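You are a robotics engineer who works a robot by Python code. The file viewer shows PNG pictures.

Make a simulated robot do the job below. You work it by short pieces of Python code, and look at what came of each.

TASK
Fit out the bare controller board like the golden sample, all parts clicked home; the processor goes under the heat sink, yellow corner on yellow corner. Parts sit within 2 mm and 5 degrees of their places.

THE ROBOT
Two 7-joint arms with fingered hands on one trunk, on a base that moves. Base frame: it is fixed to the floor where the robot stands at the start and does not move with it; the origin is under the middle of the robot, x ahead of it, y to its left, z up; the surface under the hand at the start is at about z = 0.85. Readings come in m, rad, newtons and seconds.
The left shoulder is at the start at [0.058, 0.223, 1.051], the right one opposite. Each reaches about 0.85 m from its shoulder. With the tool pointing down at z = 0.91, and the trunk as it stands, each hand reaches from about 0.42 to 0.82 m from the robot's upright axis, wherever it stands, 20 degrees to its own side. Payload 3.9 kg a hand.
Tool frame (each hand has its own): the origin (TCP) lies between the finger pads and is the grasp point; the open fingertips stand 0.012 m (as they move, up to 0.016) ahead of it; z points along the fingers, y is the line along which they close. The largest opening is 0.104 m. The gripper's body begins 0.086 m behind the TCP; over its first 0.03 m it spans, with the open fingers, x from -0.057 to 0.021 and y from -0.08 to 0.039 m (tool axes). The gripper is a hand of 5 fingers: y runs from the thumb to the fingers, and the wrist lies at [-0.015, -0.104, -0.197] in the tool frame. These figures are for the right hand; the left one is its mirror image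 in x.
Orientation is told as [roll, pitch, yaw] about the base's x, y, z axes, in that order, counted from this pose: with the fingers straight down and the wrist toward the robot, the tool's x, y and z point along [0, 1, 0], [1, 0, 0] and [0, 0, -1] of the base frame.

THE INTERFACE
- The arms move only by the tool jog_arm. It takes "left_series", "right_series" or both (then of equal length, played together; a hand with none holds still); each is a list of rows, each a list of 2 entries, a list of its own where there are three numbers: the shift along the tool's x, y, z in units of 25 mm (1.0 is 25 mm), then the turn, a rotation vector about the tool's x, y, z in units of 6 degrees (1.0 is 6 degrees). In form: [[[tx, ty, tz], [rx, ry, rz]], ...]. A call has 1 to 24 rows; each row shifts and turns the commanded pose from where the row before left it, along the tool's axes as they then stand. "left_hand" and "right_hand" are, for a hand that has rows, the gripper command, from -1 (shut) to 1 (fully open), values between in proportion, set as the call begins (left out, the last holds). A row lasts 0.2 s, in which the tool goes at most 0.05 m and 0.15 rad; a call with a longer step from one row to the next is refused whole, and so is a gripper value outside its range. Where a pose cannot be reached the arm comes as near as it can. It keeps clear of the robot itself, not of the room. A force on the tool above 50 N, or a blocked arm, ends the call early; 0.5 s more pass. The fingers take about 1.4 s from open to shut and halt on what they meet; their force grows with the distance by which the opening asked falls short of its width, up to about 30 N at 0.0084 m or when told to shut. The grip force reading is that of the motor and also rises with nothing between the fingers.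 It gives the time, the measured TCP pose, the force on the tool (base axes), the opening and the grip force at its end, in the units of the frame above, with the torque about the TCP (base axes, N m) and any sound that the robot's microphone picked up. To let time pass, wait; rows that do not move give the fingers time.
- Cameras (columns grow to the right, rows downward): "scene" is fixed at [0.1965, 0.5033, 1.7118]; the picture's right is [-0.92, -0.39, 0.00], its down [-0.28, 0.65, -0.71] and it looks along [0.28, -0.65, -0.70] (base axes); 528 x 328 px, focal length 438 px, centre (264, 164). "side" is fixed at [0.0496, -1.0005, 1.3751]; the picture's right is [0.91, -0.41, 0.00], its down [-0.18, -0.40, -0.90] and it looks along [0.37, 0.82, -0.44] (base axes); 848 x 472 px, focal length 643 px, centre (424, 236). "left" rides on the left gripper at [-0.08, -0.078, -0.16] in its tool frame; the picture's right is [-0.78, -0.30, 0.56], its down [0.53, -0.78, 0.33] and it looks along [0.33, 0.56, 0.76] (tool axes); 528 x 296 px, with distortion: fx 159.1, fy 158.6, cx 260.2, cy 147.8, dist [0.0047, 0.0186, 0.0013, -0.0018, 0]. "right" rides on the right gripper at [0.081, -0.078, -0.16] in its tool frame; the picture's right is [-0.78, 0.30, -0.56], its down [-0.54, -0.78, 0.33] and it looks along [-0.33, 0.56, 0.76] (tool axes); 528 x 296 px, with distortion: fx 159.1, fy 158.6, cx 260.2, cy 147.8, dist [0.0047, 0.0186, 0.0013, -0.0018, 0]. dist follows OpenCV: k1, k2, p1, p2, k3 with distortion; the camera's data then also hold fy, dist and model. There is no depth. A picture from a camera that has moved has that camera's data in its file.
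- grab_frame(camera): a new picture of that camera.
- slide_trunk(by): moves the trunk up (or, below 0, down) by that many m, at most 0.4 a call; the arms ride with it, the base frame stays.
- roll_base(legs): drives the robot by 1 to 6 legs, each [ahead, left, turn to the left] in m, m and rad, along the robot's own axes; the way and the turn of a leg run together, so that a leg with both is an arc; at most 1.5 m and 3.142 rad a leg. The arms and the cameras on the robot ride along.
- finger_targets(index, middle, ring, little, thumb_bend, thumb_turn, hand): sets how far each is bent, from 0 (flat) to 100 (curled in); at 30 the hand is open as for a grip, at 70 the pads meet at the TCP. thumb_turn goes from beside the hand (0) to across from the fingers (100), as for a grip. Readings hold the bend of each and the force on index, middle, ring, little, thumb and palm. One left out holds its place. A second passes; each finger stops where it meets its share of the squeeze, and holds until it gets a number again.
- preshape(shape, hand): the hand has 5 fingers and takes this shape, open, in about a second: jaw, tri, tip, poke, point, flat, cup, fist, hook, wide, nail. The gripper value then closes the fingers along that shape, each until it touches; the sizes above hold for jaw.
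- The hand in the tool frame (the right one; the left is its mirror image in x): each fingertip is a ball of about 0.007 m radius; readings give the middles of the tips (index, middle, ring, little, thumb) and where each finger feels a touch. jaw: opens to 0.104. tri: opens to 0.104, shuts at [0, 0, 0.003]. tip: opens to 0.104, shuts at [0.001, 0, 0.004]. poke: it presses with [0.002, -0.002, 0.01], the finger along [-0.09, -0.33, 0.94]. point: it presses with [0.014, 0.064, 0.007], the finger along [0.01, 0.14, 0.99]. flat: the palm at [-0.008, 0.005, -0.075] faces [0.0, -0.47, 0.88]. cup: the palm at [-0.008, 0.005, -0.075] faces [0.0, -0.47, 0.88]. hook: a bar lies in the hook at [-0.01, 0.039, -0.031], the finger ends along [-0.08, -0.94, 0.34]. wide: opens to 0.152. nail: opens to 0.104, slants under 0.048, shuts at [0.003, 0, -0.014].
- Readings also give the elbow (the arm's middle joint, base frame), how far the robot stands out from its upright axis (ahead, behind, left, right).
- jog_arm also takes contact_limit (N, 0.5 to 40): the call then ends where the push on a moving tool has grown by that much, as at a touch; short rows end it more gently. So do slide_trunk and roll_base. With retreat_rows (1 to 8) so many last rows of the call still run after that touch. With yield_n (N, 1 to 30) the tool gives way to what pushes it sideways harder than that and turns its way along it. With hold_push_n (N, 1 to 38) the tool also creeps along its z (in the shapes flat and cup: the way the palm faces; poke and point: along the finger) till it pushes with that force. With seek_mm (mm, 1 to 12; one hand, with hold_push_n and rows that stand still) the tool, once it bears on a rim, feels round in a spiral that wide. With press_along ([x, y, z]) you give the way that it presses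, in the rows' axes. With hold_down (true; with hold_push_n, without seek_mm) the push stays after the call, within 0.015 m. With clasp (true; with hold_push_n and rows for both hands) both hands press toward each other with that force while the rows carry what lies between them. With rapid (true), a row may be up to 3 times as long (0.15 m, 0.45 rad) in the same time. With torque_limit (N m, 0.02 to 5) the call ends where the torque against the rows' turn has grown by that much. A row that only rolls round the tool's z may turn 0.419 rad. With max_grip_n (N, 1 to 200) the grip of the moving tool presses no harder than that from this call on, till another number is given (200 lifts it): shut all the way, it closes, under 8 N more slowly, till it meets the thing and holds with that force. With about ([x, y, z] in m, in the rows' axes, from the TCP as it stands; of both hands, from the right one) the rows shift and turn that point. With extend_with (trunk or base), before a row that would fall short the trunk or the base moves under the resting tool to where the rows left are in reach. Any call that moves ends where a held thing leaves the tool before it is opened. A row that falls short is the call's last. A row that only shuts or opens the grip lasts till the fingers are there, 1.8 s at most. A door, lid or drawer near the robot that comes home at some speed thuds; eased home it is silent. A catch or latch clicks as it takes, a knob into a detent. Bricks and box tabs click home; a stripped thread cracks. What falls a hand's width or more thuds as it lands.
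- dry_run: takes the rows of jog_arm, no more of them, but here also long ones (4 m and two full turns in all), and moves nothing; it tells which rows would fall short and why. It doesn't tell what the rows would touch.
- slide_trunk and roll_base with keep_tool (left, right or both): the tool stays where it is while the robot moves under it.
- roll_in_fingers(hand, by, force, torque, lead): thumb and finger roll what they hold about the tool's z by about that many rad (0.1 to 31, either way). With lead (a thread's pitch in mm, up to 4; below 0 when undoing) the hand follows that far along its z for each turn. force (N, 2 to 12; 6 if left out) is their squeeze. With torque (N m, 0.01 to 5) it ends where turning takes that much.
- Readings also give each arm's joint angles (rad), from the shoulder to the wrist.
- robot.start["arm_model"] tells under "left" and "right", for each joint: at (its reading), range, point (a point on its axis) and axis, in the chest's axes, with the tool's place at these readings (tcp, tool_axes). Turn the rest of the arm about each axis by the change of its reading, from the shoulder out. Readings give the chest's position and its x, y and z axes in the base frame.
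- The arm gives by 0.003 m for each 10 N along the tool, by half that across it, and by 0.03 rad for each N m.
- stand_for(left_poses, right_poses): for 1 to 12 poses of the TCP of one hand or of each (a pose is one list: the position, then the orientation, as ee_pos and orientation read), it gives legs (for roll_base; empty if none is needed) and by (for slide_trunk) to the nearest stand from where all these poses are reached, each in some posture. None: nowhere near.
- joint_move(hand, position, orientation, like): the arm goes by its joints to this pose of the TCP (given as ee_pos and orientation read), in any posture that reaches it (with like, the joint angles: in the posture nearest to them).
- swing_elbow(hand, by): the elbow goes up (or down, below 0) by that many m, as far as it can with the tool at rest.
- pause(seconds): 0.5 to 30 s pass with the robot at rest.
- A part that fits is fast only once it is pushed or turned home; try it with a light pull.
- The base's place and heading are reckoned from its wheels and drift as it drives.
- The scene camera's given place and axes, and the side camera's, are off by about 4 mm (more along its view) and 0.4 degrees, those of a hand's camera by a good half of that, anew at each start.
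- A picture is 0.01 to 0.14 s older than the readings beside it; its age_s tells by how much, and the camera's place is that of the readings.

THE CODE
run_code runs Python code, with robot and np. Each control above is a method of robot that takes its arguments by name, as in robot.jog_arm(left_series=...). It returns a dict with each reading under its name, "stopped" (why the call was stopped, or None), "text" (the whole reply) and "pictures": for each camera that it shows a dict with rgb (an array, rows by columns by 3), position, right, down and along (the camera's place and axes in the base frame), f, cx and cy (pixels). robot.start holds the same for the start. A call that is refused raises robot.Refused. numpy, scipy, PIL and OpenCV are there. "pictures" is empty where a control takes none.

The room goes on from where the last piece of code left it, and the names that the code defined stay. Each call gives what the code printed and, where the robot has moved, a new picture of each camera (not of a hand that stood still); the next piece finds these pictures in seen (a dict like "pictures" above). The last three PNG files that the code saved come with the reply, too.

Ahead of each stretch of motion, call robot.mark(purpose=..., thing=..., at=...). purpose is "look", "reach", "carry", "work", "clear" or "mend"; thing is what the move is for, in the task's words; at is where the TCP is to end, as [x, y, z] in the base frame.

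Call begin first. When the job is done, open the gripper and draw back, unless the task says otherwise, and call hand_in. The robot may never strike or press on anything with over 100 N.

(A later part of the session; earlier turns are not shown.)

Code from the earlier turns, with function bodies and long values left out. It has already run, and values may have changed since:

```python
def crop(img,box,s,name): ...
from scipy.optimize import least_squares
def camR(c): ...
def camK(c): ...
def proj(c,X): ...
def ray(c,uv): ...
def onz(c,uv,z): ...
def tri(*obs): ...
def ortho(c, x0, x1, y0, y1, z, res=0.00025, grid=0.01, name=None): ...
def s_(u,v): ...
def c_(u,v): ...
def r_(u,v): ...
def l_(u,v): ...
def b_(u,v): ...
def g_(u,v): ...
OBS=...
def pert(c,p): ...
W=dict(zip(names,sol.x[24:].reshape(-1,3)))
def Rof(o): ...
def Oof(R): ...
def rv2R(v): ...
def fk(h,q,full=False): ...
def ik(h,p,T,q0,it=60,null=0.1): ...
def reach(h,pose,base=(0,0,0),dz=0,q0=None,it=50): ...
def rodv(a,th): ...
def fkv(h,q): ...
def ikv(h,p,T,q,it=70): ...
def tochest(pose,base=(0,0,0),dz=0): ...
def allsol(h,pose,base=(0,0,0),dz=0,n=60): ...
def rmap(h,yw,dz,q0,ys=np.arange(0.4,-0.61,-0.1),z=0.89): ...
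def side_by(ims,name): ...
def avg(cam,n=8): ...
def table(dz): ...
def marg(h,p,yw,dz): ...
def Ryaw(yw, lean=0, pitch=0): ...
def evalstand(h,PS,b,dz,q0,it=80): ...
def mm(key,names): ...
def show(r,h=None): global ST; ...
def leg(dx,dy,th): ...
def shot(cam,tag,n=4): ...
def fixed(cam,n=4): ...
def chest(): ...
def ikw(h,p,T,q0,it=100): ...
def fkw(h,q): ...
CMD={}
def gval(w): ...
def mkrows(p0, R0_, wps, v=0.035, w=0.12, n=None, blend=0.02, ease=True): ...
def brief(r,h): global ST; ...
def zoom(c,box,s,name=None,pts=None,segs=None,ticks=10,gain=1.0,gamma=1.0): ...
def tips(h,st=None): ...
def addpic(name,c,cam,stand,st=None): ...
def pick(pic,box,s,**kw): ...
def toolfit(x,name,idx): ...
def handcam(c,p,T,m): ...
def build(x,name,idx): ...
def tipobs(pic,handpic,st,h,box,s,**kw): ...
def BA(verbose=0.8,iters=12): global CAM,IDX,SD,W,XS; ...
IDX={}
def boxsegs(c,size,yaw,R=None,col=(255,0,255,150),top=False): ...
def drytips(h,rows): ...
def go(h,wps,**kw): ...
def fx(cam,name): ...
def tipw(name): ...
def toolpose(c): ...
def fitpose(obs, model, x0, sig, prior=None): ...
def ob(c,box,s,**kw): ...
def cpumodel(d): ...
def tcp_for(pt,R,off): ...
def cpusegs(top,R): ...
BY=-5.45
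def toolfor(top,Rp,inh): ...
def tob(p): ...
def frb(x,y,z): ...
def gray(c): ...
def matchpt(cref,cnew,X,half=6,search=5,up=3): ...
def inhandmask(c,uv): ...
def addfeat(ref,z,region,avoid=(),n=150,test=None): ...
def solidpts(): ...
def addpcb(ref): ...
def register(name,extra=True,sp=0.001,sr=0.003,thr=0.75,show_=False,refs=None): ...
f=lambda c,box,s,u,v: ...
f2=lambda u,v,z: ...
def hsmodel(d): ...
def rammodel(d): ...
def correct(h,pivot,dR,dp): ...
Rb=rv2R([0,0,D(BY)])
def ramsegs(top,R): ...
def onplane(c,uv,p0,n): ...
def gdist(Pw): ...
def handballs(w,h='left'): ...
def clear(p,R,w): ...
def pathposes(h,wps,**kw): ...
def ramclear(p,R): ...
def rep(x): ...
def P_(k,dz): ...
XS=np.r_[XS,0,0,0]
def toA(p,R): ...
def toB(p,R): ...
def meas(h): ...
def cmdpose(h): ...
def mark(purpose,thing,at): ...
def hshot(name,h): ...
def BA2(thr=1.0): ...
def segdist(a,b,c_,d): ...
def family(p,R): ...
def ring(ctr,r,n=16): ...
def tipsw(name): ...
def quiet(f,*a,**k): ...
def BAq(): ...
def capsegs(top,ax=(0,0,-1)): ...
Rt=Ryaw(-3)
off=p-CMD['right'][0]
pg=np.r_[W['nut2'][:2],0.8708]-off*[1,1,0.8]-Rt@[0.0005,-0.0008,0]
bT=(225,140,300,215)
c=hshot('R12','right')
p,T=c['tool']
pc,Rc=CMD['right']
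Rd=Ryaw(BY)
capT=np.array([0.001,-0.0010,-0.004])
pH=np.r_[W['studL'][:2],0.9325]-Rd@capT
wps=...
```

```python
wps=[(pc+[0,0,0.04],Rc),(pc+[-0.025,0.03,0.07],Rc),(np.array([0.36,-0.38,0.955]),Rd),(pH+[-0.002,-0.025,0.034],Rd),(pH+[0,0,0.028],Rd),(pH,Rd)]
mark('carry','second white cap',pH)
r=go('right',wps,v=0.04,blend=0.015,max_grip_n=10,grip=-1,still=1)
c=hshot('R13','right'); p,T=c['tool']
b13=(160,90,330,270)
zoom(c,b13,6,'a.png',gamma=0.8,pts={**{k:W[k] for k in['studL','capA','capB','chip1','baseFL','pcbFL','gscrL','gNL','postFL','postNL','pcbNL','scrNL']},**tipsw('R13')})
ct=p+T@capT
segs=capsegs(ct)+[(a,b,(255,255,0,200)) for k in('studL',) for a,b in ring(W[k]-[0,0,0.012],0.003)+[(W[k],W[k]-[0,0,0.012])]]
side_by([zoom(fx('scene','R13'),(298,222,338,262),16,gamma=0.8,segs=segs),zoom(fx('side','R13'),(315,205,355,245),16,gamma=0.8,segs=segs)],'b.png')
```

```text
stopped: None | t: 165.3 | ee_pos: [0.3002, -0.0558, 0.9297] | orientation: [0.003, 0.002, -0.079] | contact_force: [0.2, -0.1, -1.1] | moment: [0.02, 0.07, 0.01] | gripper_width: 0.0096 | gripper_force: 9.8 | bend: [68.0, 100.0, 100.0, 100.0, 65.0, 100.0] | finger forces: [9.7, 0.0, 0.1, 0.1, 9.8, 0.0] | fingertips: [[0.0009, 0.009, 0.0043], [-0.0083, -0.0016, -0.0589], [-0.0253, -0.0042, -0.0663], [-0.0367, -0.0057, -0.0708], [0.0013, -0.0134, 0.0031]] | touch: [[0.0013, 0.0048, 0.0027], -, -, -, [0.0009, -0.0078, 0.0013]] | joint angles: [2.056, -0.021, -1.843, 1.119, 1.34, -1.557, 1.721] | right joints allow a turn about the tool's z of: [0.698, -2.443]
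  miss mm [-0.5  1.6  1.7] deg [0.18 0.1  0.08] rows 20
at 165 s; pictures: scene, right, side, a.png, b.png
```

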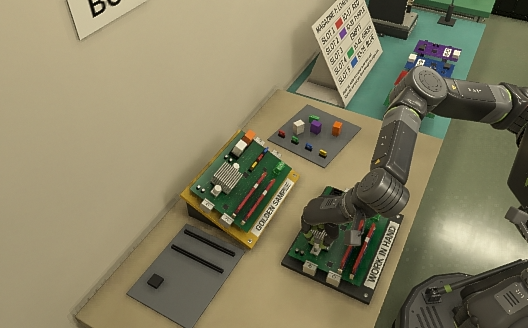

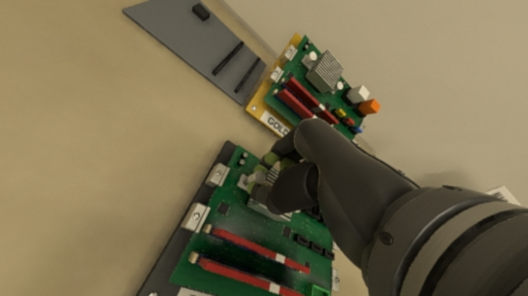

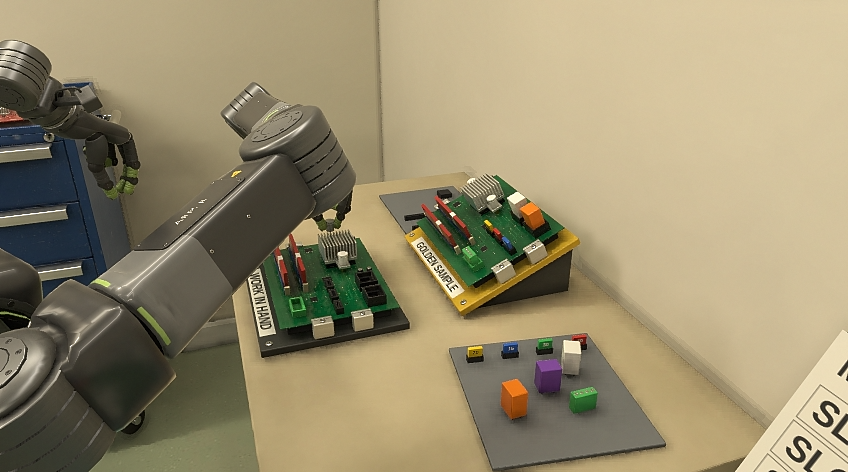

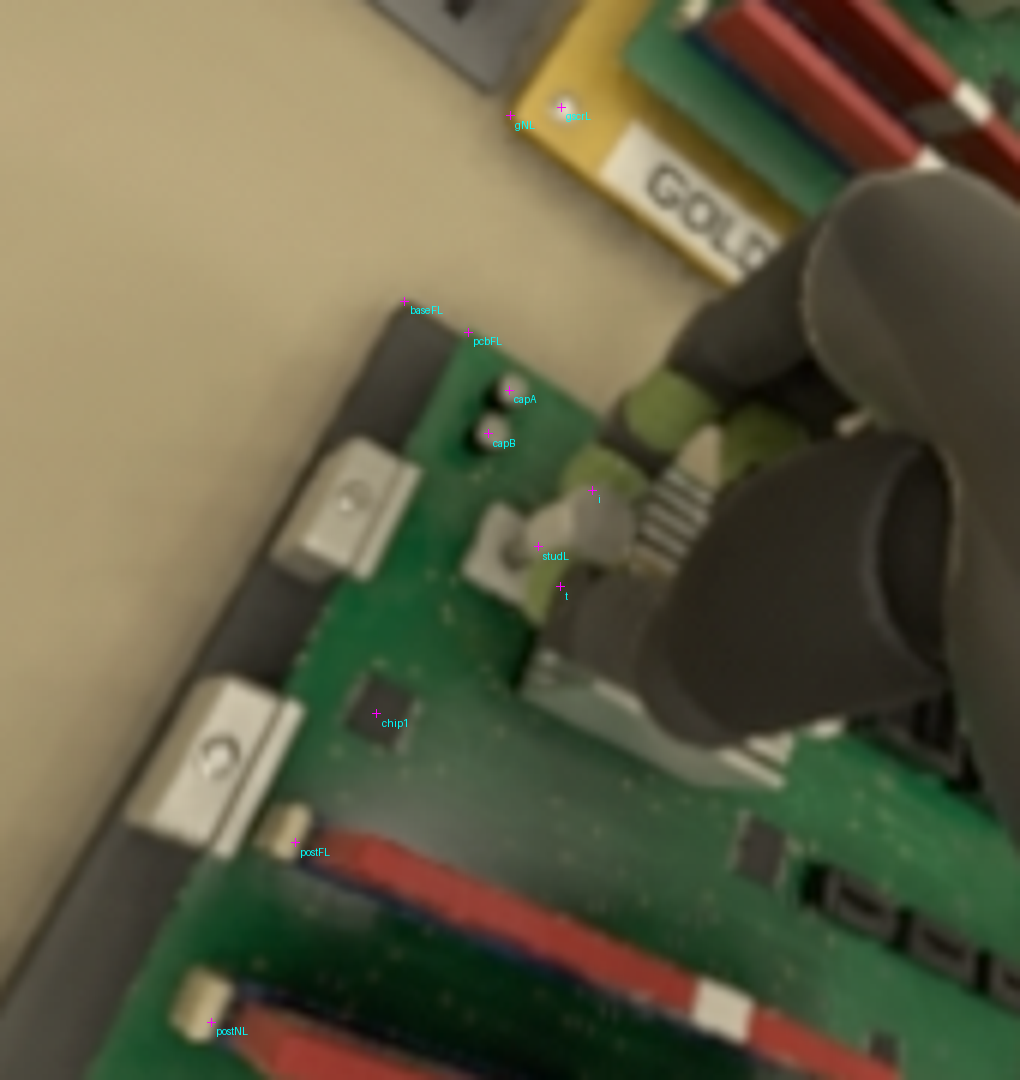

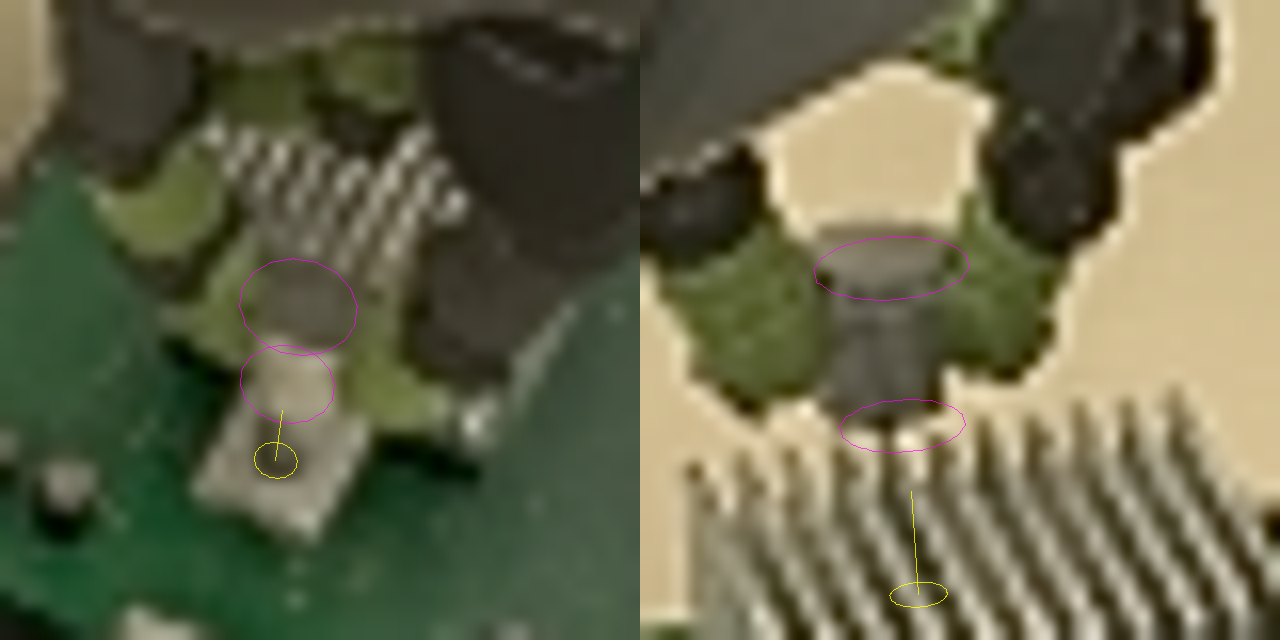

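```python
pick('R13',b13,6,capA=(512,391),capB=(492,433),chip1=(381,712),baseFL=(405,299),pcbFL=(470,333),gscrL=(565,108),gNL=(512,117),chip2=(761,852),chip3=(885,1050),glab2=(972,100))
BAq(); c=CAM['R13']; p,T=c['tool']; print('tool-cmd',np.round((p-CMD['right'][0])*1000,1))
ct=p+T@capT
segs=capsegs(ct)+[(a,b,(255,255,0,200)) for k in('studL',) for a,b in ring(W[k]-[0,0,0.012],0.003)+[(W[k],W[k]-[0,0,0.012])]]
side_by([zoom(c,(232,162,277,200),16,gamma=0.7,segs=segs),zoom(c,(232,162,277,200),16,gamma=0.7)],'a.png')
sd={**CAM['side'],'rgb':avg('side',12)['rgb']}; sc={**CAM['scene'],'rgb':avg('scene',12)['rgb']}
side_by([zoom(sc,(306,234,328,256),30,gamma=0.8),zoom(sd,(319,214,341,236),30,gamma=0.8)],'b.png')
```

```text
right [ 2.1 -0.1  1.6 -2.9 -2.3  3. ] +- [0.3 0.3 0.3 1.  1.  1.1]
st2 [  6.5   1.1 -14.6] +- [0.5 0.7 1.3]
R2 [ 0.3 -0.2 -0.5  0.2  0.2  0.3]
R3 [-0.2 -0.2  0.4 -0.2 -0.  -0.1]
R4 [ 0.3 -0.1 -0.1 -0.4 -0.1  0.6]
R5 [ 0.2 -0.7  0.1 -0.1  0.2  0.1]
R7 [ 0.3  0.1  0.4  0.4 -0.5 -0.3]
R10 [ 0.1  0.7  0.6  0.3  0.4 -0.9]
R13 [-0.5  0.6  0.5 -0.3  0.3 -0.1]
  off pcbFL R3 [-1.5  0.1]
  off r1NL L16 [-1.5 -1. ]
rms px 0.2853474478438498
.2], [0.4, 0.1], [-0.5, 0.3], [0.4, -2.5], [-0.7, 0.3], [-0.6, -0.2], [-1.0, -0.2], [0.1, 0.3], [-0.1, 0.3], [-0.4, 0.2], [-0.4, 0.1], [-0.7, 0.3], [-0.4, 0.3]]
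tool-cmd [-0.7  1.3  1.2]
at 165 s; pictures: a.png, b.png
```

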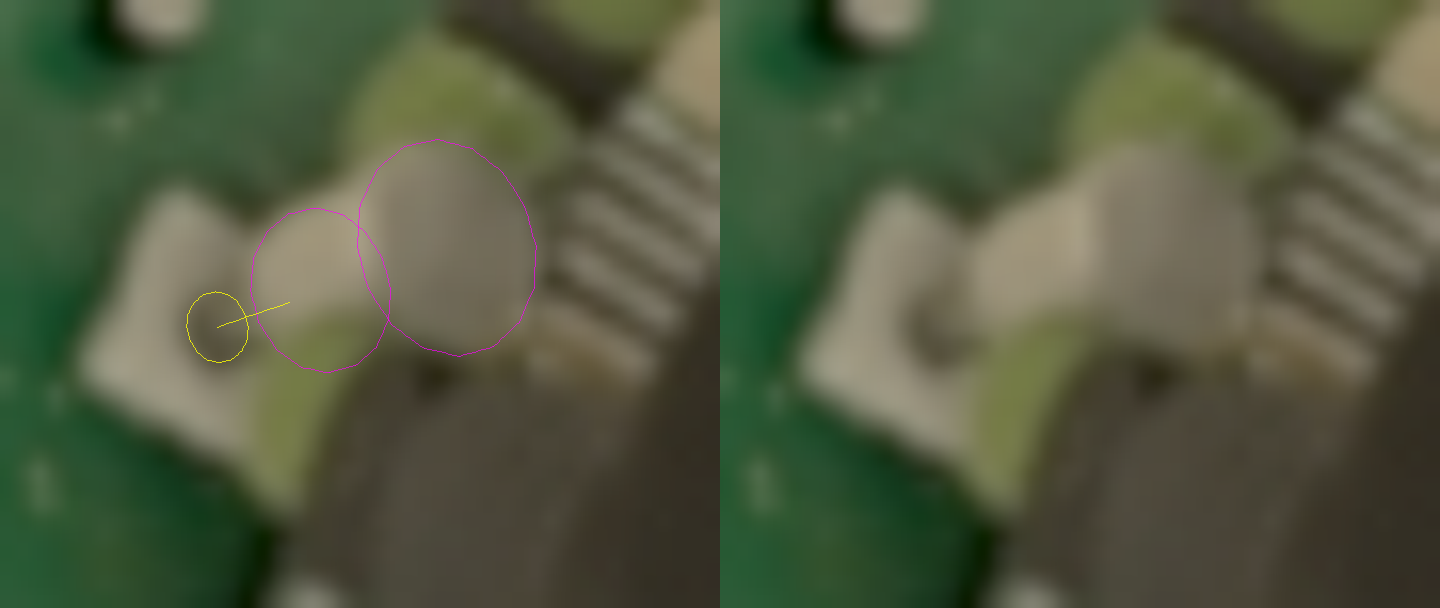

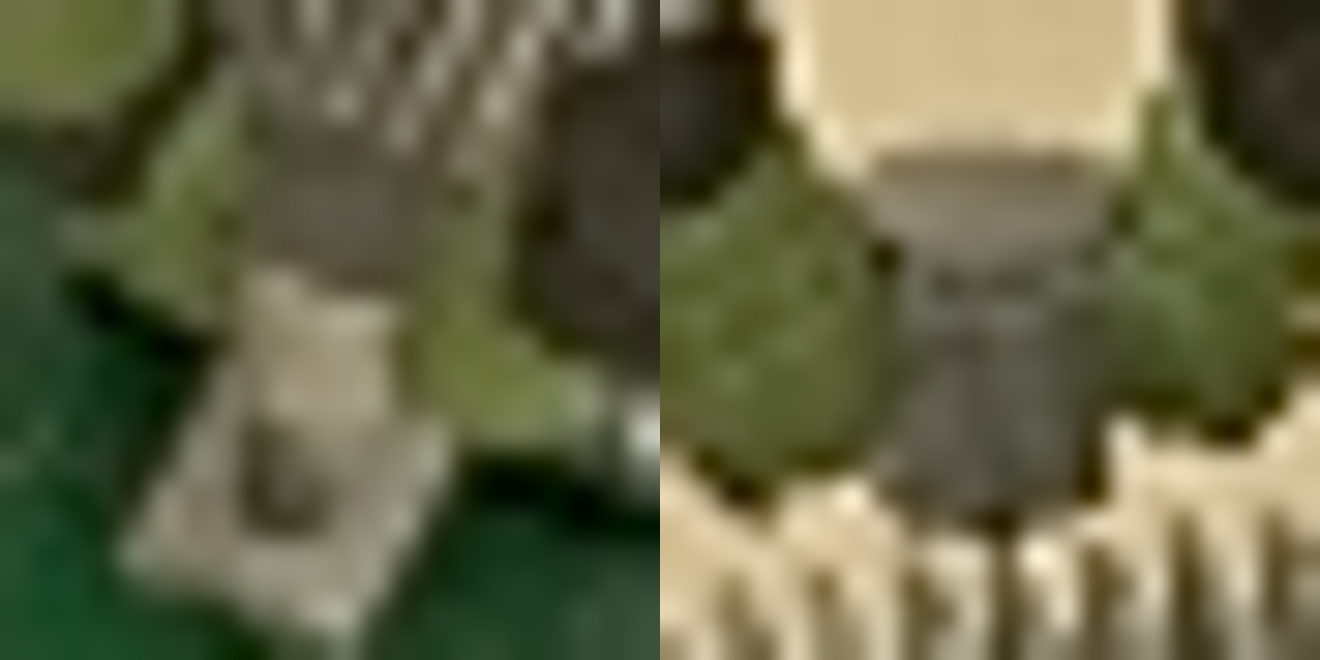

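```python
def uv(box,s,u,v): return np.array([box[0]+u/s,box[1]+v/s])
def tri3(obs):
    X0=tri(*obs)[0]; s=least_squares(lambda X:np.concatenate([proj(c_,X)-u for c_,u in obs]),X0,x_scale=0.001); return s.x,np.round(s.fun,1)
t_,e1=tri3([(sd,uv((319,214),30,330,208)),(sc,uv((306,234),30,335,205)),(c,uv((232,162),16,452,245))])
b_,e2=tri3([(sd,uv((319,214),30,332,478)),(sc,uv((306,234),30,315,350)),(c,uv((232,162),16,318,282))])
sb,e3=tri3([(sc,uv((306,234),30,285,490)),(c,uv((232,162),16,217,327)),(CAM['R7'],uv((172,135),16,278,278))])
print('top',tob(t_),e1,'\nbottom',tob(b_),e2,'\nstud base',tob(sb),e3,'stud tip',tob(W['studL']),tob(W['studR']))
ax=(b_-t_)/np.linalg.norm(b_-t_); print(np.degrees(Rb.T@ax))
```

```text
top [ -1.1  42.7 934.2] [ 0.  -0.  -0.2  0.3  0.2  0.1] 
bottom [ -1.6  43.9 917.5] [ 0.1 -0.1 -0.2  0.5  0.2  0.2] 
stud base [ -0.2  41.1 895.8] [-0.1  0.3  0.2  0.2  0.  -0.2] stud tip [  0.1  41.3 907.4] [ -0.1 -40.1 907.7]
[ -1.6459   4.1559 -57.1211]
at 165 s; pictures: none, as the robot has not moved
```

```python
rv=np.cross(ax,[0,0,-1.])*0.75; dR=rv2R(rv); dp=frb(0,41.4,917.5)-b_
pc,Rc=correct('right',b_,dR,dp); print(np.round((pc-CMD['right'][0])*1000,1),np.degrees(rv))
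mark('work','second white cap',pc-[0,0,0.021])
r=go('right',[(pc-[0,0,0.005],Rc)],n=3)
c=hshot('R14','right'); sd={**CAM['side'],'rgb':avg('side',8)['rgb']}; sc={**CAM['scene'],'rgb':avg('scene',8)['rgb']}
segs=capsegs(frb(0,41.2,929.4))+[(a,b,(255,255,0,200)) for k in('studL',) for a,b in ring(W[k]-[0,0,0.012],0.003)+[(W[k],W[k]-[0,0,0.012])]]
side_by([zoom(sc,(306,234,328,256),20,gamma=0.8,segs=segs),zoom(sd,(319,214,341,236),20,gamma=0.8,segs=segs),zoom(c,(232,162,277,200),12,gamma=0.7,segs=segs)],'b.png')
```

```text
[ 1.2 -2.   0.2] [-3.2201 -0.9328 -0.    ]
stopped: None | t: 167.1 | ee_pos: [0.302, -0.0605, 0.923] | orientation: [-0.06, -0.018, -0.084] | contact_force: [1.0, -0.2, 0.1] | moment: [-0.01, 0.0, 0.02] | gripper_width: 0.0088 | gripper_force: 10.7 | bend: [68.0, 100.0, 100.0, 100.0, 66.0, 100.0] | finger forces: [9.7, 0.0, 0.1, 0.1, 9.7, 0.1] | fingertips: [[0.0009, 0.009, 0.0043], [-0.0083, -0.0016, -0.0589], [-0.0253, -0.0042, -0.0663], [-0.0367, -0.0057, -0.0708], [0.0007, -0.0121, 0.0028]] | touch: [[0.0014, 0.0048, 0.0032], -, -, -, [-0.0001, -0.0083, 0.0008]] | joint angles: [2.012, -0.042, -1.784, 1.08, 1.262, -1.641, 1.672] | right joints allow a turn about the tool's z of: [0.524, -2.269]
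  miss mm [ 0.  -1.1 -0.2] deg [-0.3   0.23 -0.25] rows 3
at 167 s; pictures: scene, right, side, b.png
```

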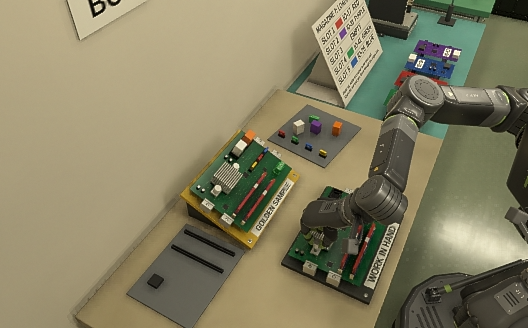

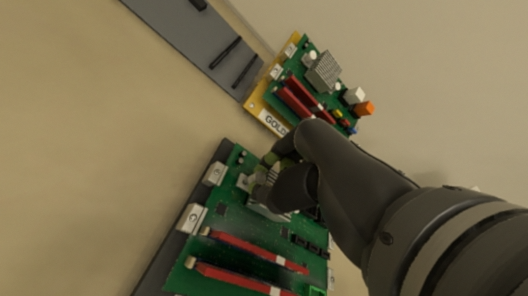

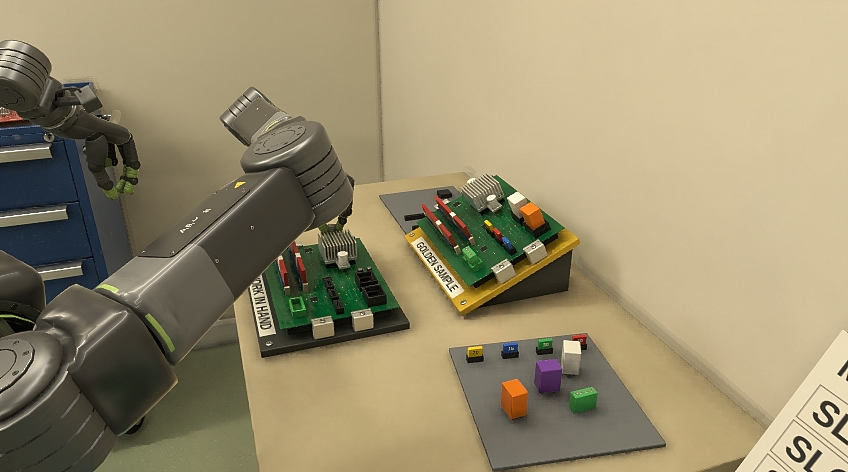

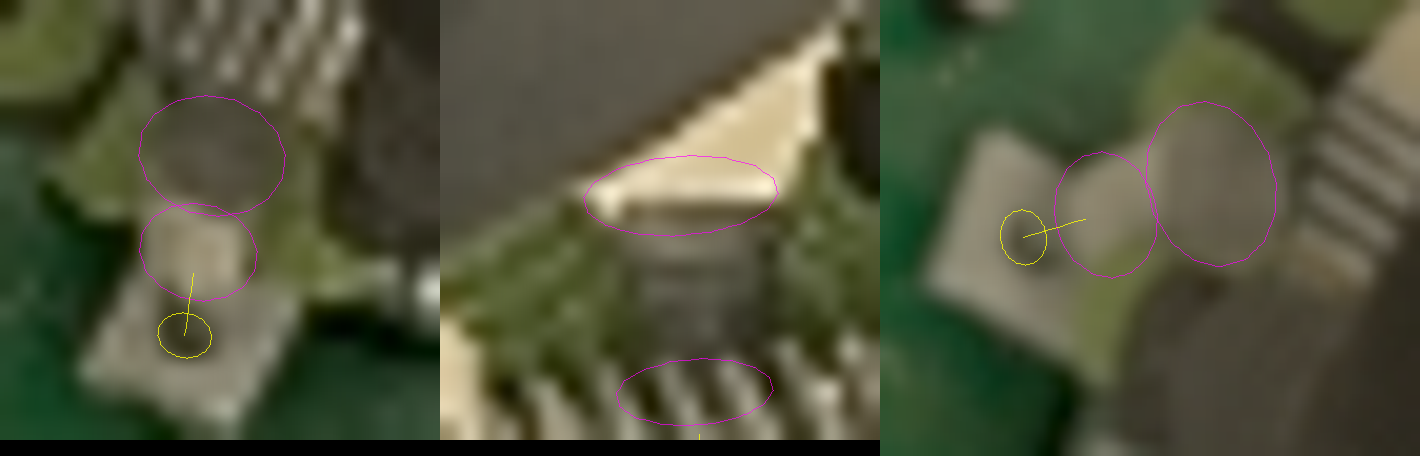

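```python
addpcb_ok=True
c=register('R14') if False else c
def autoreg(name,ref,keys,half=5,thr=0.8):
    cN=CAM[name]; n=0
    for k in keys:
        if inhandmask(cN,proj(cN,W[k])): continue
        o=matchpt(CAM[ref],cN,W[k],half=half,search=4)
        if o and o[1]>thr:
            d=np.array(OBS[k][ref])-proj(CAM[ref],W[k]) if ref in OBS[k] else 0
            OBS[k][name]=tuple(o[0]+d); n+=1
    print('matched',n)
def pnp(name,obs,sp=0.0012,sr=0.003):
    c=CAM[name]; h=c['cam']; m=XS[IDX[h]:IDX[h]+6]; p0,T0=toolfit(XS,name,{k:v for k,v in IDX.items() if k!=name})
    X=np.array([o[0] for o in obs]); u=np.array([o[1] for o in obs])
    f=lambda x:np.r_[((proj(handcam(c,p0+x[:3],rv2R(x[3:])@T0,m),X)-u)/0.3).ravel(),x[:3]/sp,x[3:]/sr]
    s=least_squares(f,np.zeros(6),loss='cauchy',x_scale=0.001); c=handcam(c,p0+s.x[:3],rv2R(s.x[3:])@T0,m); CAM[name]=c
    print('pnp',name,len(obs),'median px',round(float(np.median(np.linalg.norm(proj(c,X)-u,axis=1))),2),'tool-cmd',np.round((c['tool'][0]-CMD[h][0])*1000,1),'mrad',np.round(s.x[3:]*1000,1)); return c
def relreg(name,ref,keys,thr=0.8):
    obs=[]
    for k in keys:
        X=W[k] if isinstance(k,str) else k
        if inhandmask(CAM[name],proj(CAM[name],X)) or inhandmask(CAM[ref],proj(CAM[ref],X)): continue
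        o=matchpt(CAM[ref],CAM[name],X,half=5,search=4)
        if o and o[1]>thr: obs.append((X,o[0]))
    return pnp(name,obs)
c=relreg('R14','R13',['capA','capB','chip1','baseFL','pcbFL','gscrL','gNL','postFL','postNL','glab2','gclL1','gclL2','gnutL','gnutR','gwhite','gorange','tlNR','gpcbNL','ram1near','ram2near'])
p,T=c['tool']; p13,T13=CAM['R13']['tool']
print('cap top',tob(p+T@T13.T@(t_-p13)),'bottom',tob(p+T@T13.T@(b_-p13)))
side_by([zoom(sc,(306,234,328,256),30,gamma=0.8),zoom(sd,(319,217,341,239),30,gamma=0.8)],'b.png')
zoom(c,(232,162,277,200),16,'a.png',gamma=0.7)
```

```text
pnp R14 9 median px 0.16 tool-cmd [ 0.3 -0.2 -1.3] mrad [-2.3 -2.  -0.6]
cap top [  1.3  39.7 926.8] bottom [  1.2  39.9 910.1]
at 167 s; pictures: b.png, a.png
```

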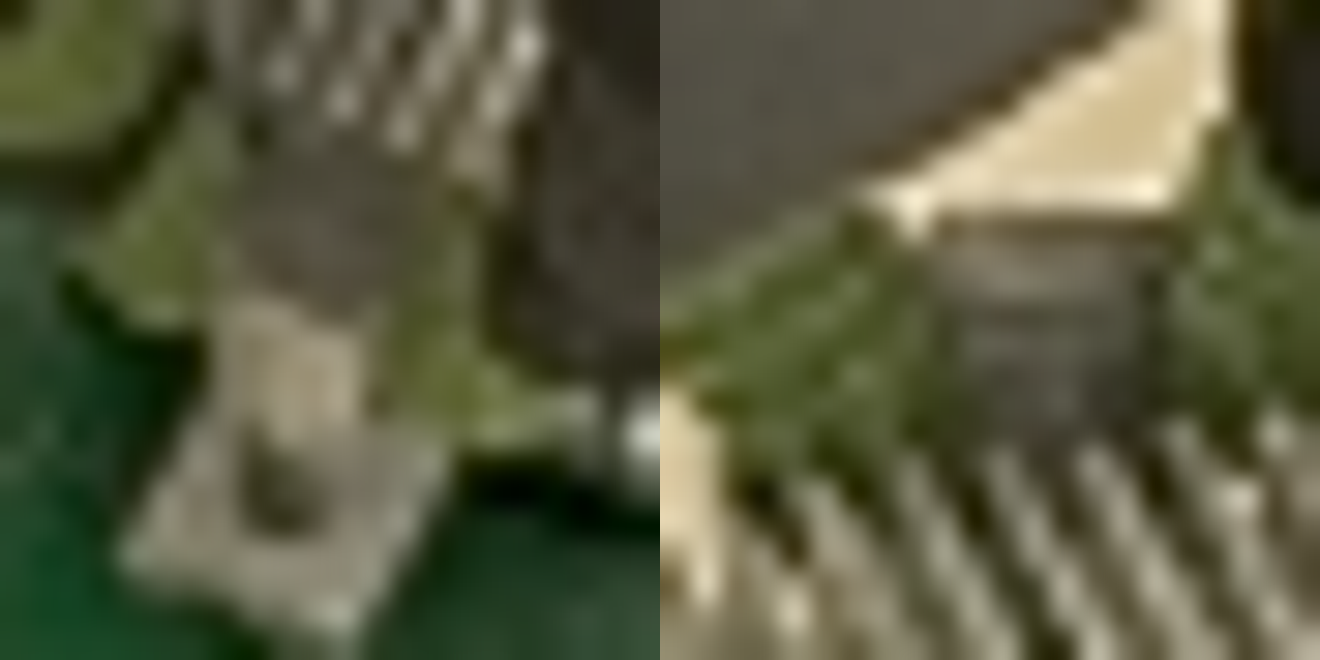

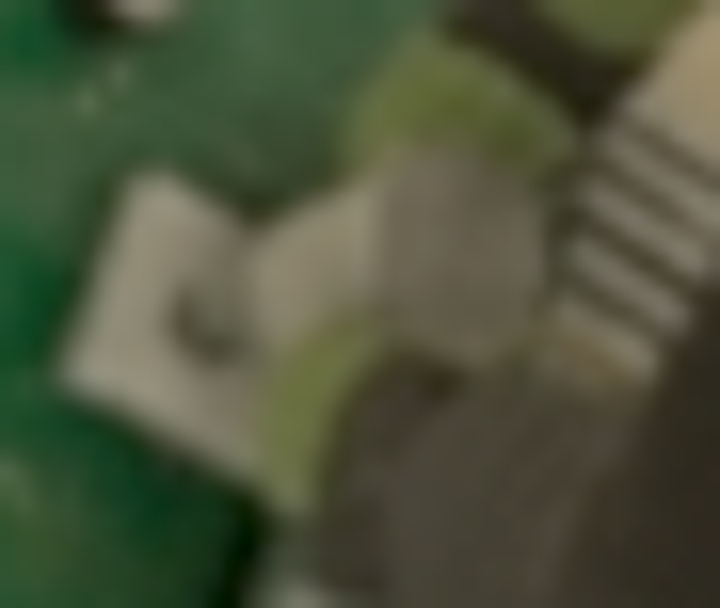

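```python
t2,e1=tri3([(sd,uv((319,217),30,392,266)),(sc,uv((306,234),30,318,232)),(c,uv((232,162),16,456,250))])
b2,e2=tri3([(sc,uv((306,234),30,287,370)),(c,uv((232,162),16,316,286))])
print(tob(t2),e1,tob(b2),e2)
pc,Rc=CMD['right']; pc=pc+Rb@[-0.0009,0.0010,0]
r=go('right',[(pc,Rc),(pc-[0,0,0.0165],Rc)],v=0.0025,blend=0.0005,contact_limit=4)
c=hshot('R15','right'); sd={**CAM['side'],'rgb':avg('side',8)['rgb']}; sc={**CAM['scene'],'rgb':avg('scene',8)['rgb']}
segs=capsegs(frb(0,41.2,913))
side_by([zoom(sc,(303,234,331,262),20,gamma=0.8,segs=segs),zoom(c,(232,162,277,200),14,gamma=0.7,segs=segs)],'b.png')
```

```text
[  1.1  39.2 926.4] [ 0.  -0.1 -0.2 -0.  -0.   0.2] [  1.2  39.9 909.5] [-0.   0.1  0.1 -0. ]
stopped: stopped in row 6 (right hand): the force on the tool changed by as much as was asked; the commanded pose now lies on the row's line, as far along as the tool got | t: 168.8 | ee_pos: [0.3014, -0.0585, 0.919] | orientation: [-0.057, -0.019, -0.084] | contact_force: [0.0, -0.4, -0.8] | moment: [0.02, -0.02, -0.01] | gripper_width: 0.0092 | gripper_force: 10.2 | bend: [68.0, 100.0, 100.0, 100.0, 66.0, 100.0] | finger forces: [9.9, 0.1, 0.0, 0.1, 10.0, 0.1] | fingertips: [[0.0009, 0.009, 0.0043], [-0.0083, -0.0016, -0.0589], [-0.0253, -0.0042, -0.0663], [-0.0367, -0.0057, -0.0708], [0.0007, -0.0121, 0.0028]] | touch: [[0.0014, 0.0046, 0.0033], -, -, -, [-0.0006, -0.0073, 0.0016]] | joint angles: [1.95, -0.035, -1.681, 1.079, 1.154, -1.7, 1.653] | right joints allow a turn about the tool's z of: [0.524, -2.269] | stopped in row 6 (right hand): the force on the tool changed by as much as was asked; the commanded pose now lies on the row's line, as far along as the tool got
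  miss mm [ 0.3 -0.1 12.3] deg [-0.13  0.16 -0.25] rows 10
  cmd now [ 0.3065 -0.0618  0.9191] [-3.13 -1.23 -5.4 ]
at 169 s; pictures: scene, side, b.png
```

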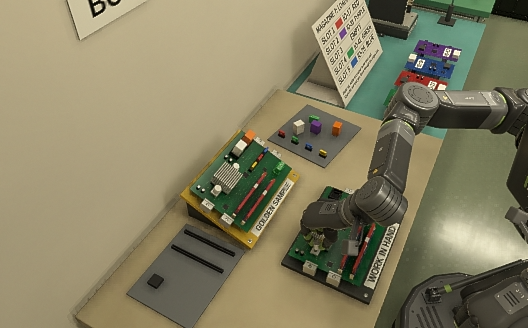

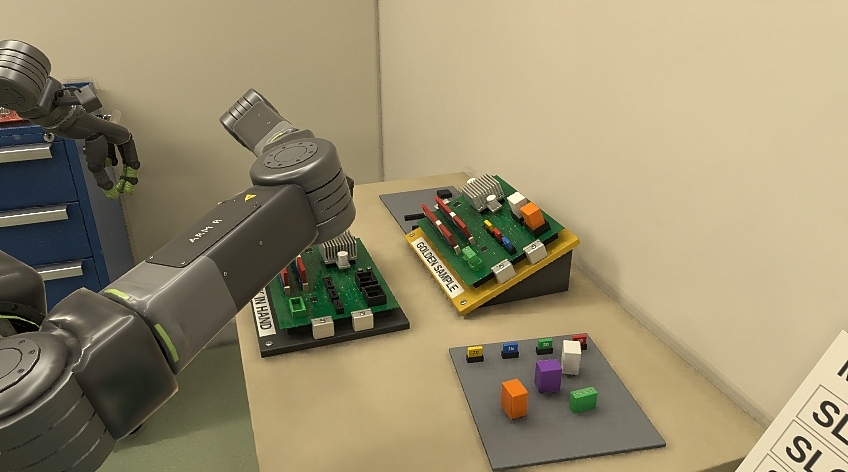

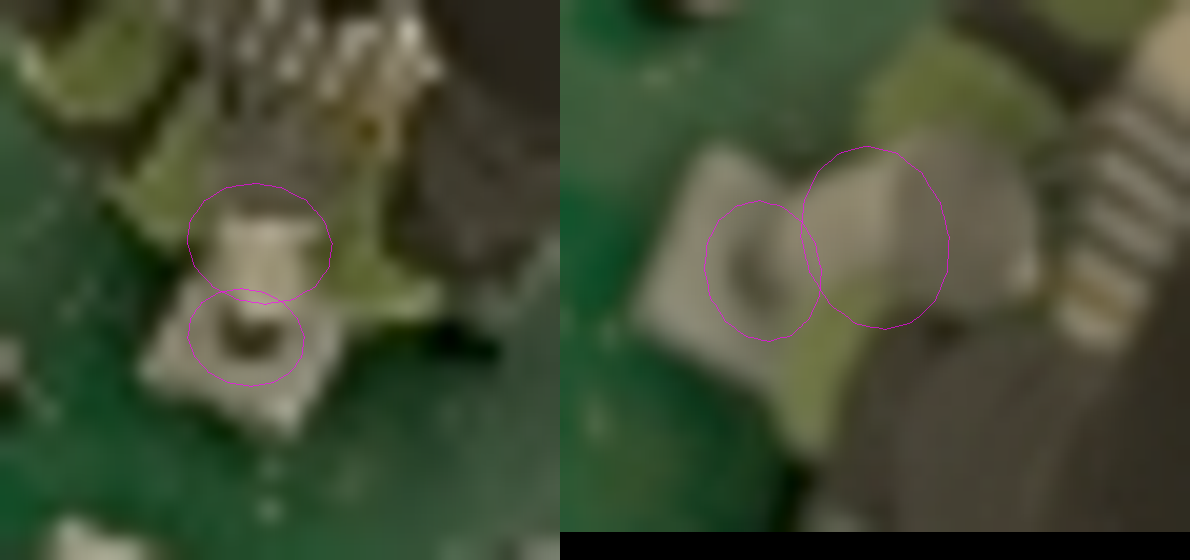

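```python
c=relreg('R15','R13',['capA','capB','chip1','baseFL','pcbFL','gscrL','gNL','postFL','postNL','glab2','gclL1','gclL2','gnutL','gnutR','gwhite','gorange','tlNR','gpcbNL','ram1near','ram2near'])
p,T=c['tool']; p14,T14=CAM['R14']['tool']
tt=p+T@T14.T@(t2-p14); bb_=p+T@T14.T@(b2-p14); print('cap top',tob(tt),'bottom',tob(bb_))
sc={**CAM['scene'],'rgb':avg('scene',16)['rgb']}; c={**c,'rgb':avg('right',12)['rgb']}
stud=[(a,b,(255,255,0,200)) for k in('studL',) for a,b in ring(W[k]-[0,0,0.012],0.003)+[(W[k],W[k]-[0,0,0.012])]]
segs=ring(tt,0.008)+ring(bb_,0.0068)+stud
side_by([zoom(sc,(306,234,328,256),30,gamma=0.8),zoom(sc,(306,234,328,256),30,gamma=0.8,segs=segs)],'b.png')
side_by([zoom(c,(232,162,277,200),16,gamma=0.7),zoom(c,(232,162,277,200),16,gamma=0.7,segs=segs)],'a.png')
cl=hshot('L40','left'); zoom(cl,(370,0,450,50),14,'c.png',segs=segs)
```

```text
pnp R15 9 median px 0.16 tool-cmd [ 0.9 -0.4  0.2] mrad [-4.5 -1.6 -1.2]
cap top [  0.6  39.9 923.8] bottom [  0.7  40.6 906.8]
at 169 s; pictures: b.png, a.png, c.png
```

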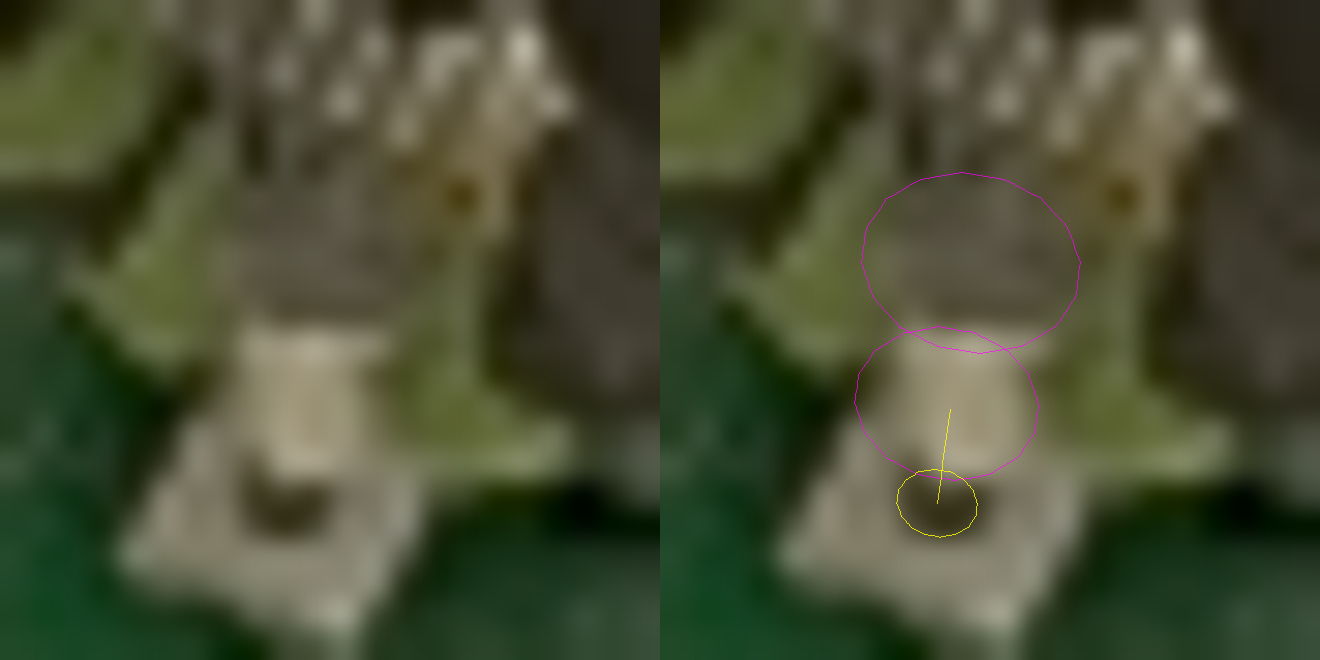

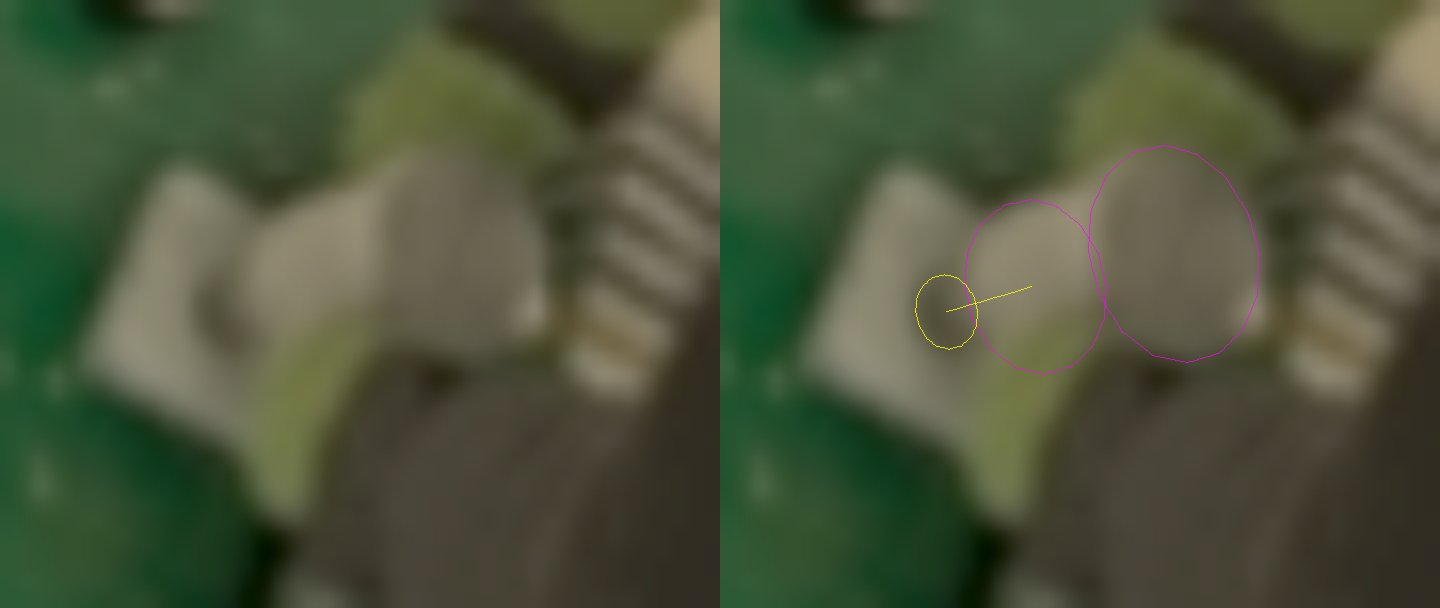

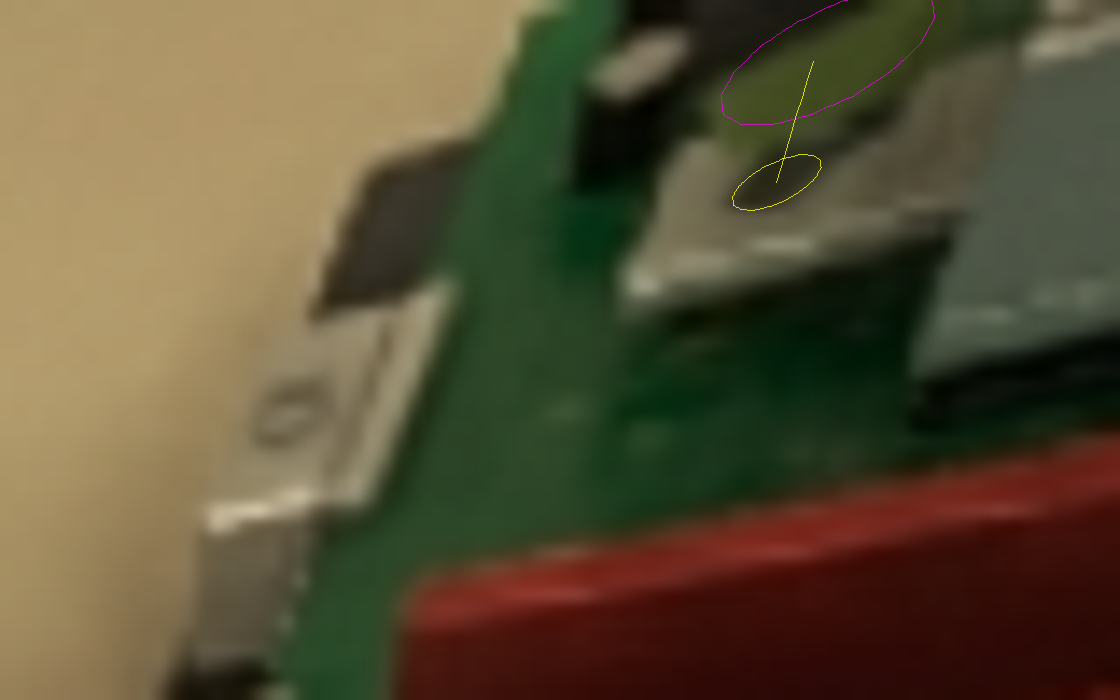

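```python
pc,Rc=CMD['right']; pc=pc+Rb@[-0.0005,0.0003,0]
r=go('right',[(pc-[0,0,0.001],Rc),(pc-[0,0,0.0135],Rc)],v=0.002,blend=0.0005,contact_limit=6)
c=hshot('R16','right'); sc={**CAM['scene'],'rgb':avg('scene',8)['rgb']}
segs=capsegs(frb(0,41.2,913))
side_by([zoom(sc,(303,234,331,262),20,gamma=0.8,segs=segs),zoom(c,(232,162,277,200),14,gamma=0.7,segs=segs)],'b.png')
```

```text
stopped: None | t: 170.9 | ee_pos: [0.3002, -0.0576, 0.9076] | orientation: [-0.055, -0.021, -0.084] | contact_force: [-0.6, -0.5, 5.6] | moment: [0.01, 0.01, -0.02] | gripper_width: 0.0097 | gripper_force: 9.4 | bend: [68.0, 100.0, 100.0, 100.0, 65.0, 100.0] | finger forces: [10.6, 0.1, 0.0, 0.0, 10.6, 0.0] | fingertips: [[0.0009, 0.009, 0.0043], [-0.0083, -0.0016, -0.0589], [-0.0253, -0.0042, -0.0663], [-0.0367, -0.0057, -0.0708], [0.0006, -0.0128, 0.0019]] | touch: [[0.0009, 0.0049, 0.0039], -, -, -, [0.001, -0.0063, 0.0013]] | joint angles: [1.929, -0.035, -1.688, 1.084, 1.138, -1.689, 1.667] | right joints allow a turn about the tool's z of: [0.524, -2.443]
  miss mm [-0.2  0.6  2. ] deg [-0.02  0.03 -0.25] rows 9
at 171 s; pictures: scene, right, side, b.png
```

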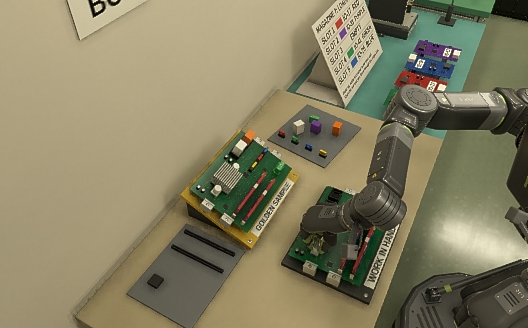

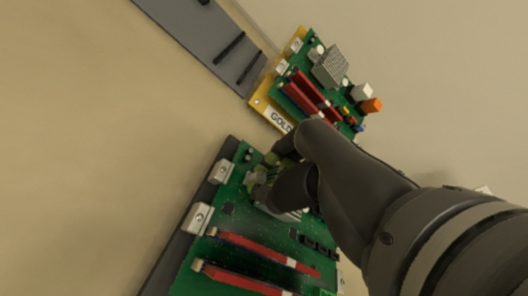

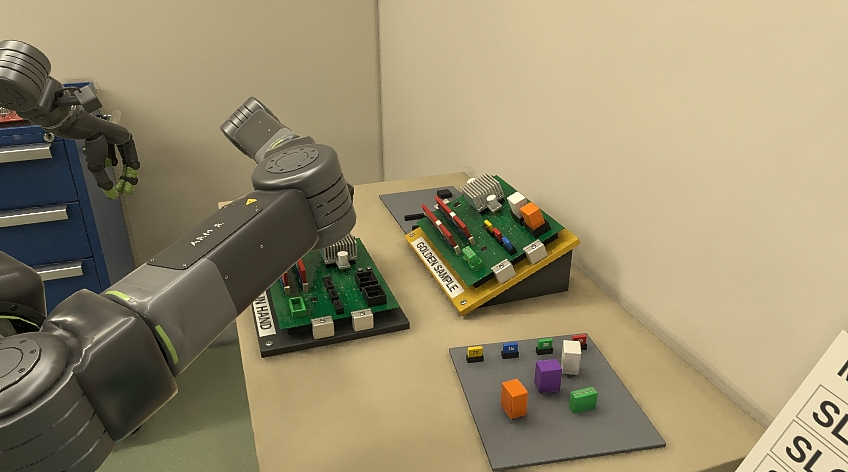

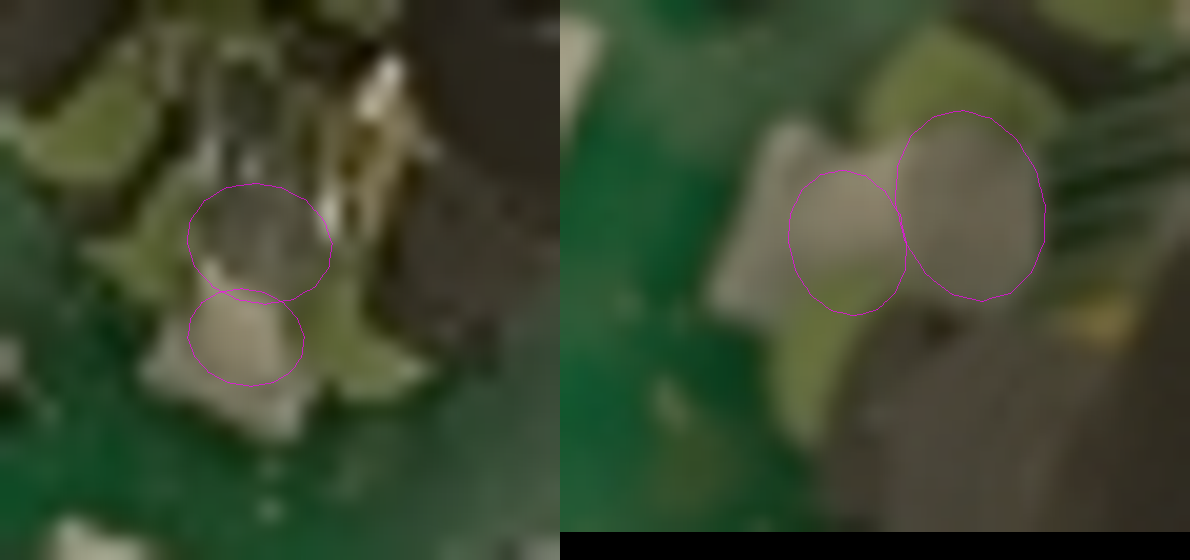

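```python
pc,Rc=CMD['right']
r=go('right',[(pc-[0,0,0.005],Rc)],v=0.0015,contact_limit=6,grip=-1,max_grip_n=14)
c=hshot('R17','right'); sc={**CAM['scene'],'rgb':avg('scene',8)['rgb']}
side_by([zoom(sc,(303,234,331,262),20,gamma=0.8,segs=segs),zoom(c,(232,162,277,200),14,gamma=0.7,segs=segs)],'b.png')
```

```text
stopped: None | t: 172.4 | ee_pos: [0.3015, -0.056, 0.9066] | orientation: [-0.055, -0.025, -0.084] | contact_force: [-0.8, -0.3, 10.4] | moment: [0.01, 0.02, -0.01] | gripper_width: 0.009 | gripper_force: 13.4 | bend: [68.0, 100.0, 100.0, 100.0, 65.0, 100.0] | finger forces: [14.8, 0.0, 0.0, 0.1, 15.5, 0.1] | fingertips: [[0.0009, 0.009, 0.0043], [-0.0083, -0.0016, -0.0589], [-0.0253, -0.0042, -0.0663], [-0.0367, -0.0057, -0.0708], [0.0004, -0.0127, 0.0013]] | touch: [[0.0011, 0.0059, 0.0041], -, -, -, [0.0003, -0.0081, 0.002]] | joint angles: [1.923, -0.035, -1.689, 1.082, 1.133, -1.684, 1.669] | right joints allow a turn about the tool's z of: [0.524, -2.443] | heard: snap
  miss mm [1.1 2.1 6. ] deg [-0.04 -0.2  -0.25] rows 6
at 172 s; pictures: scene, side, b.png
```

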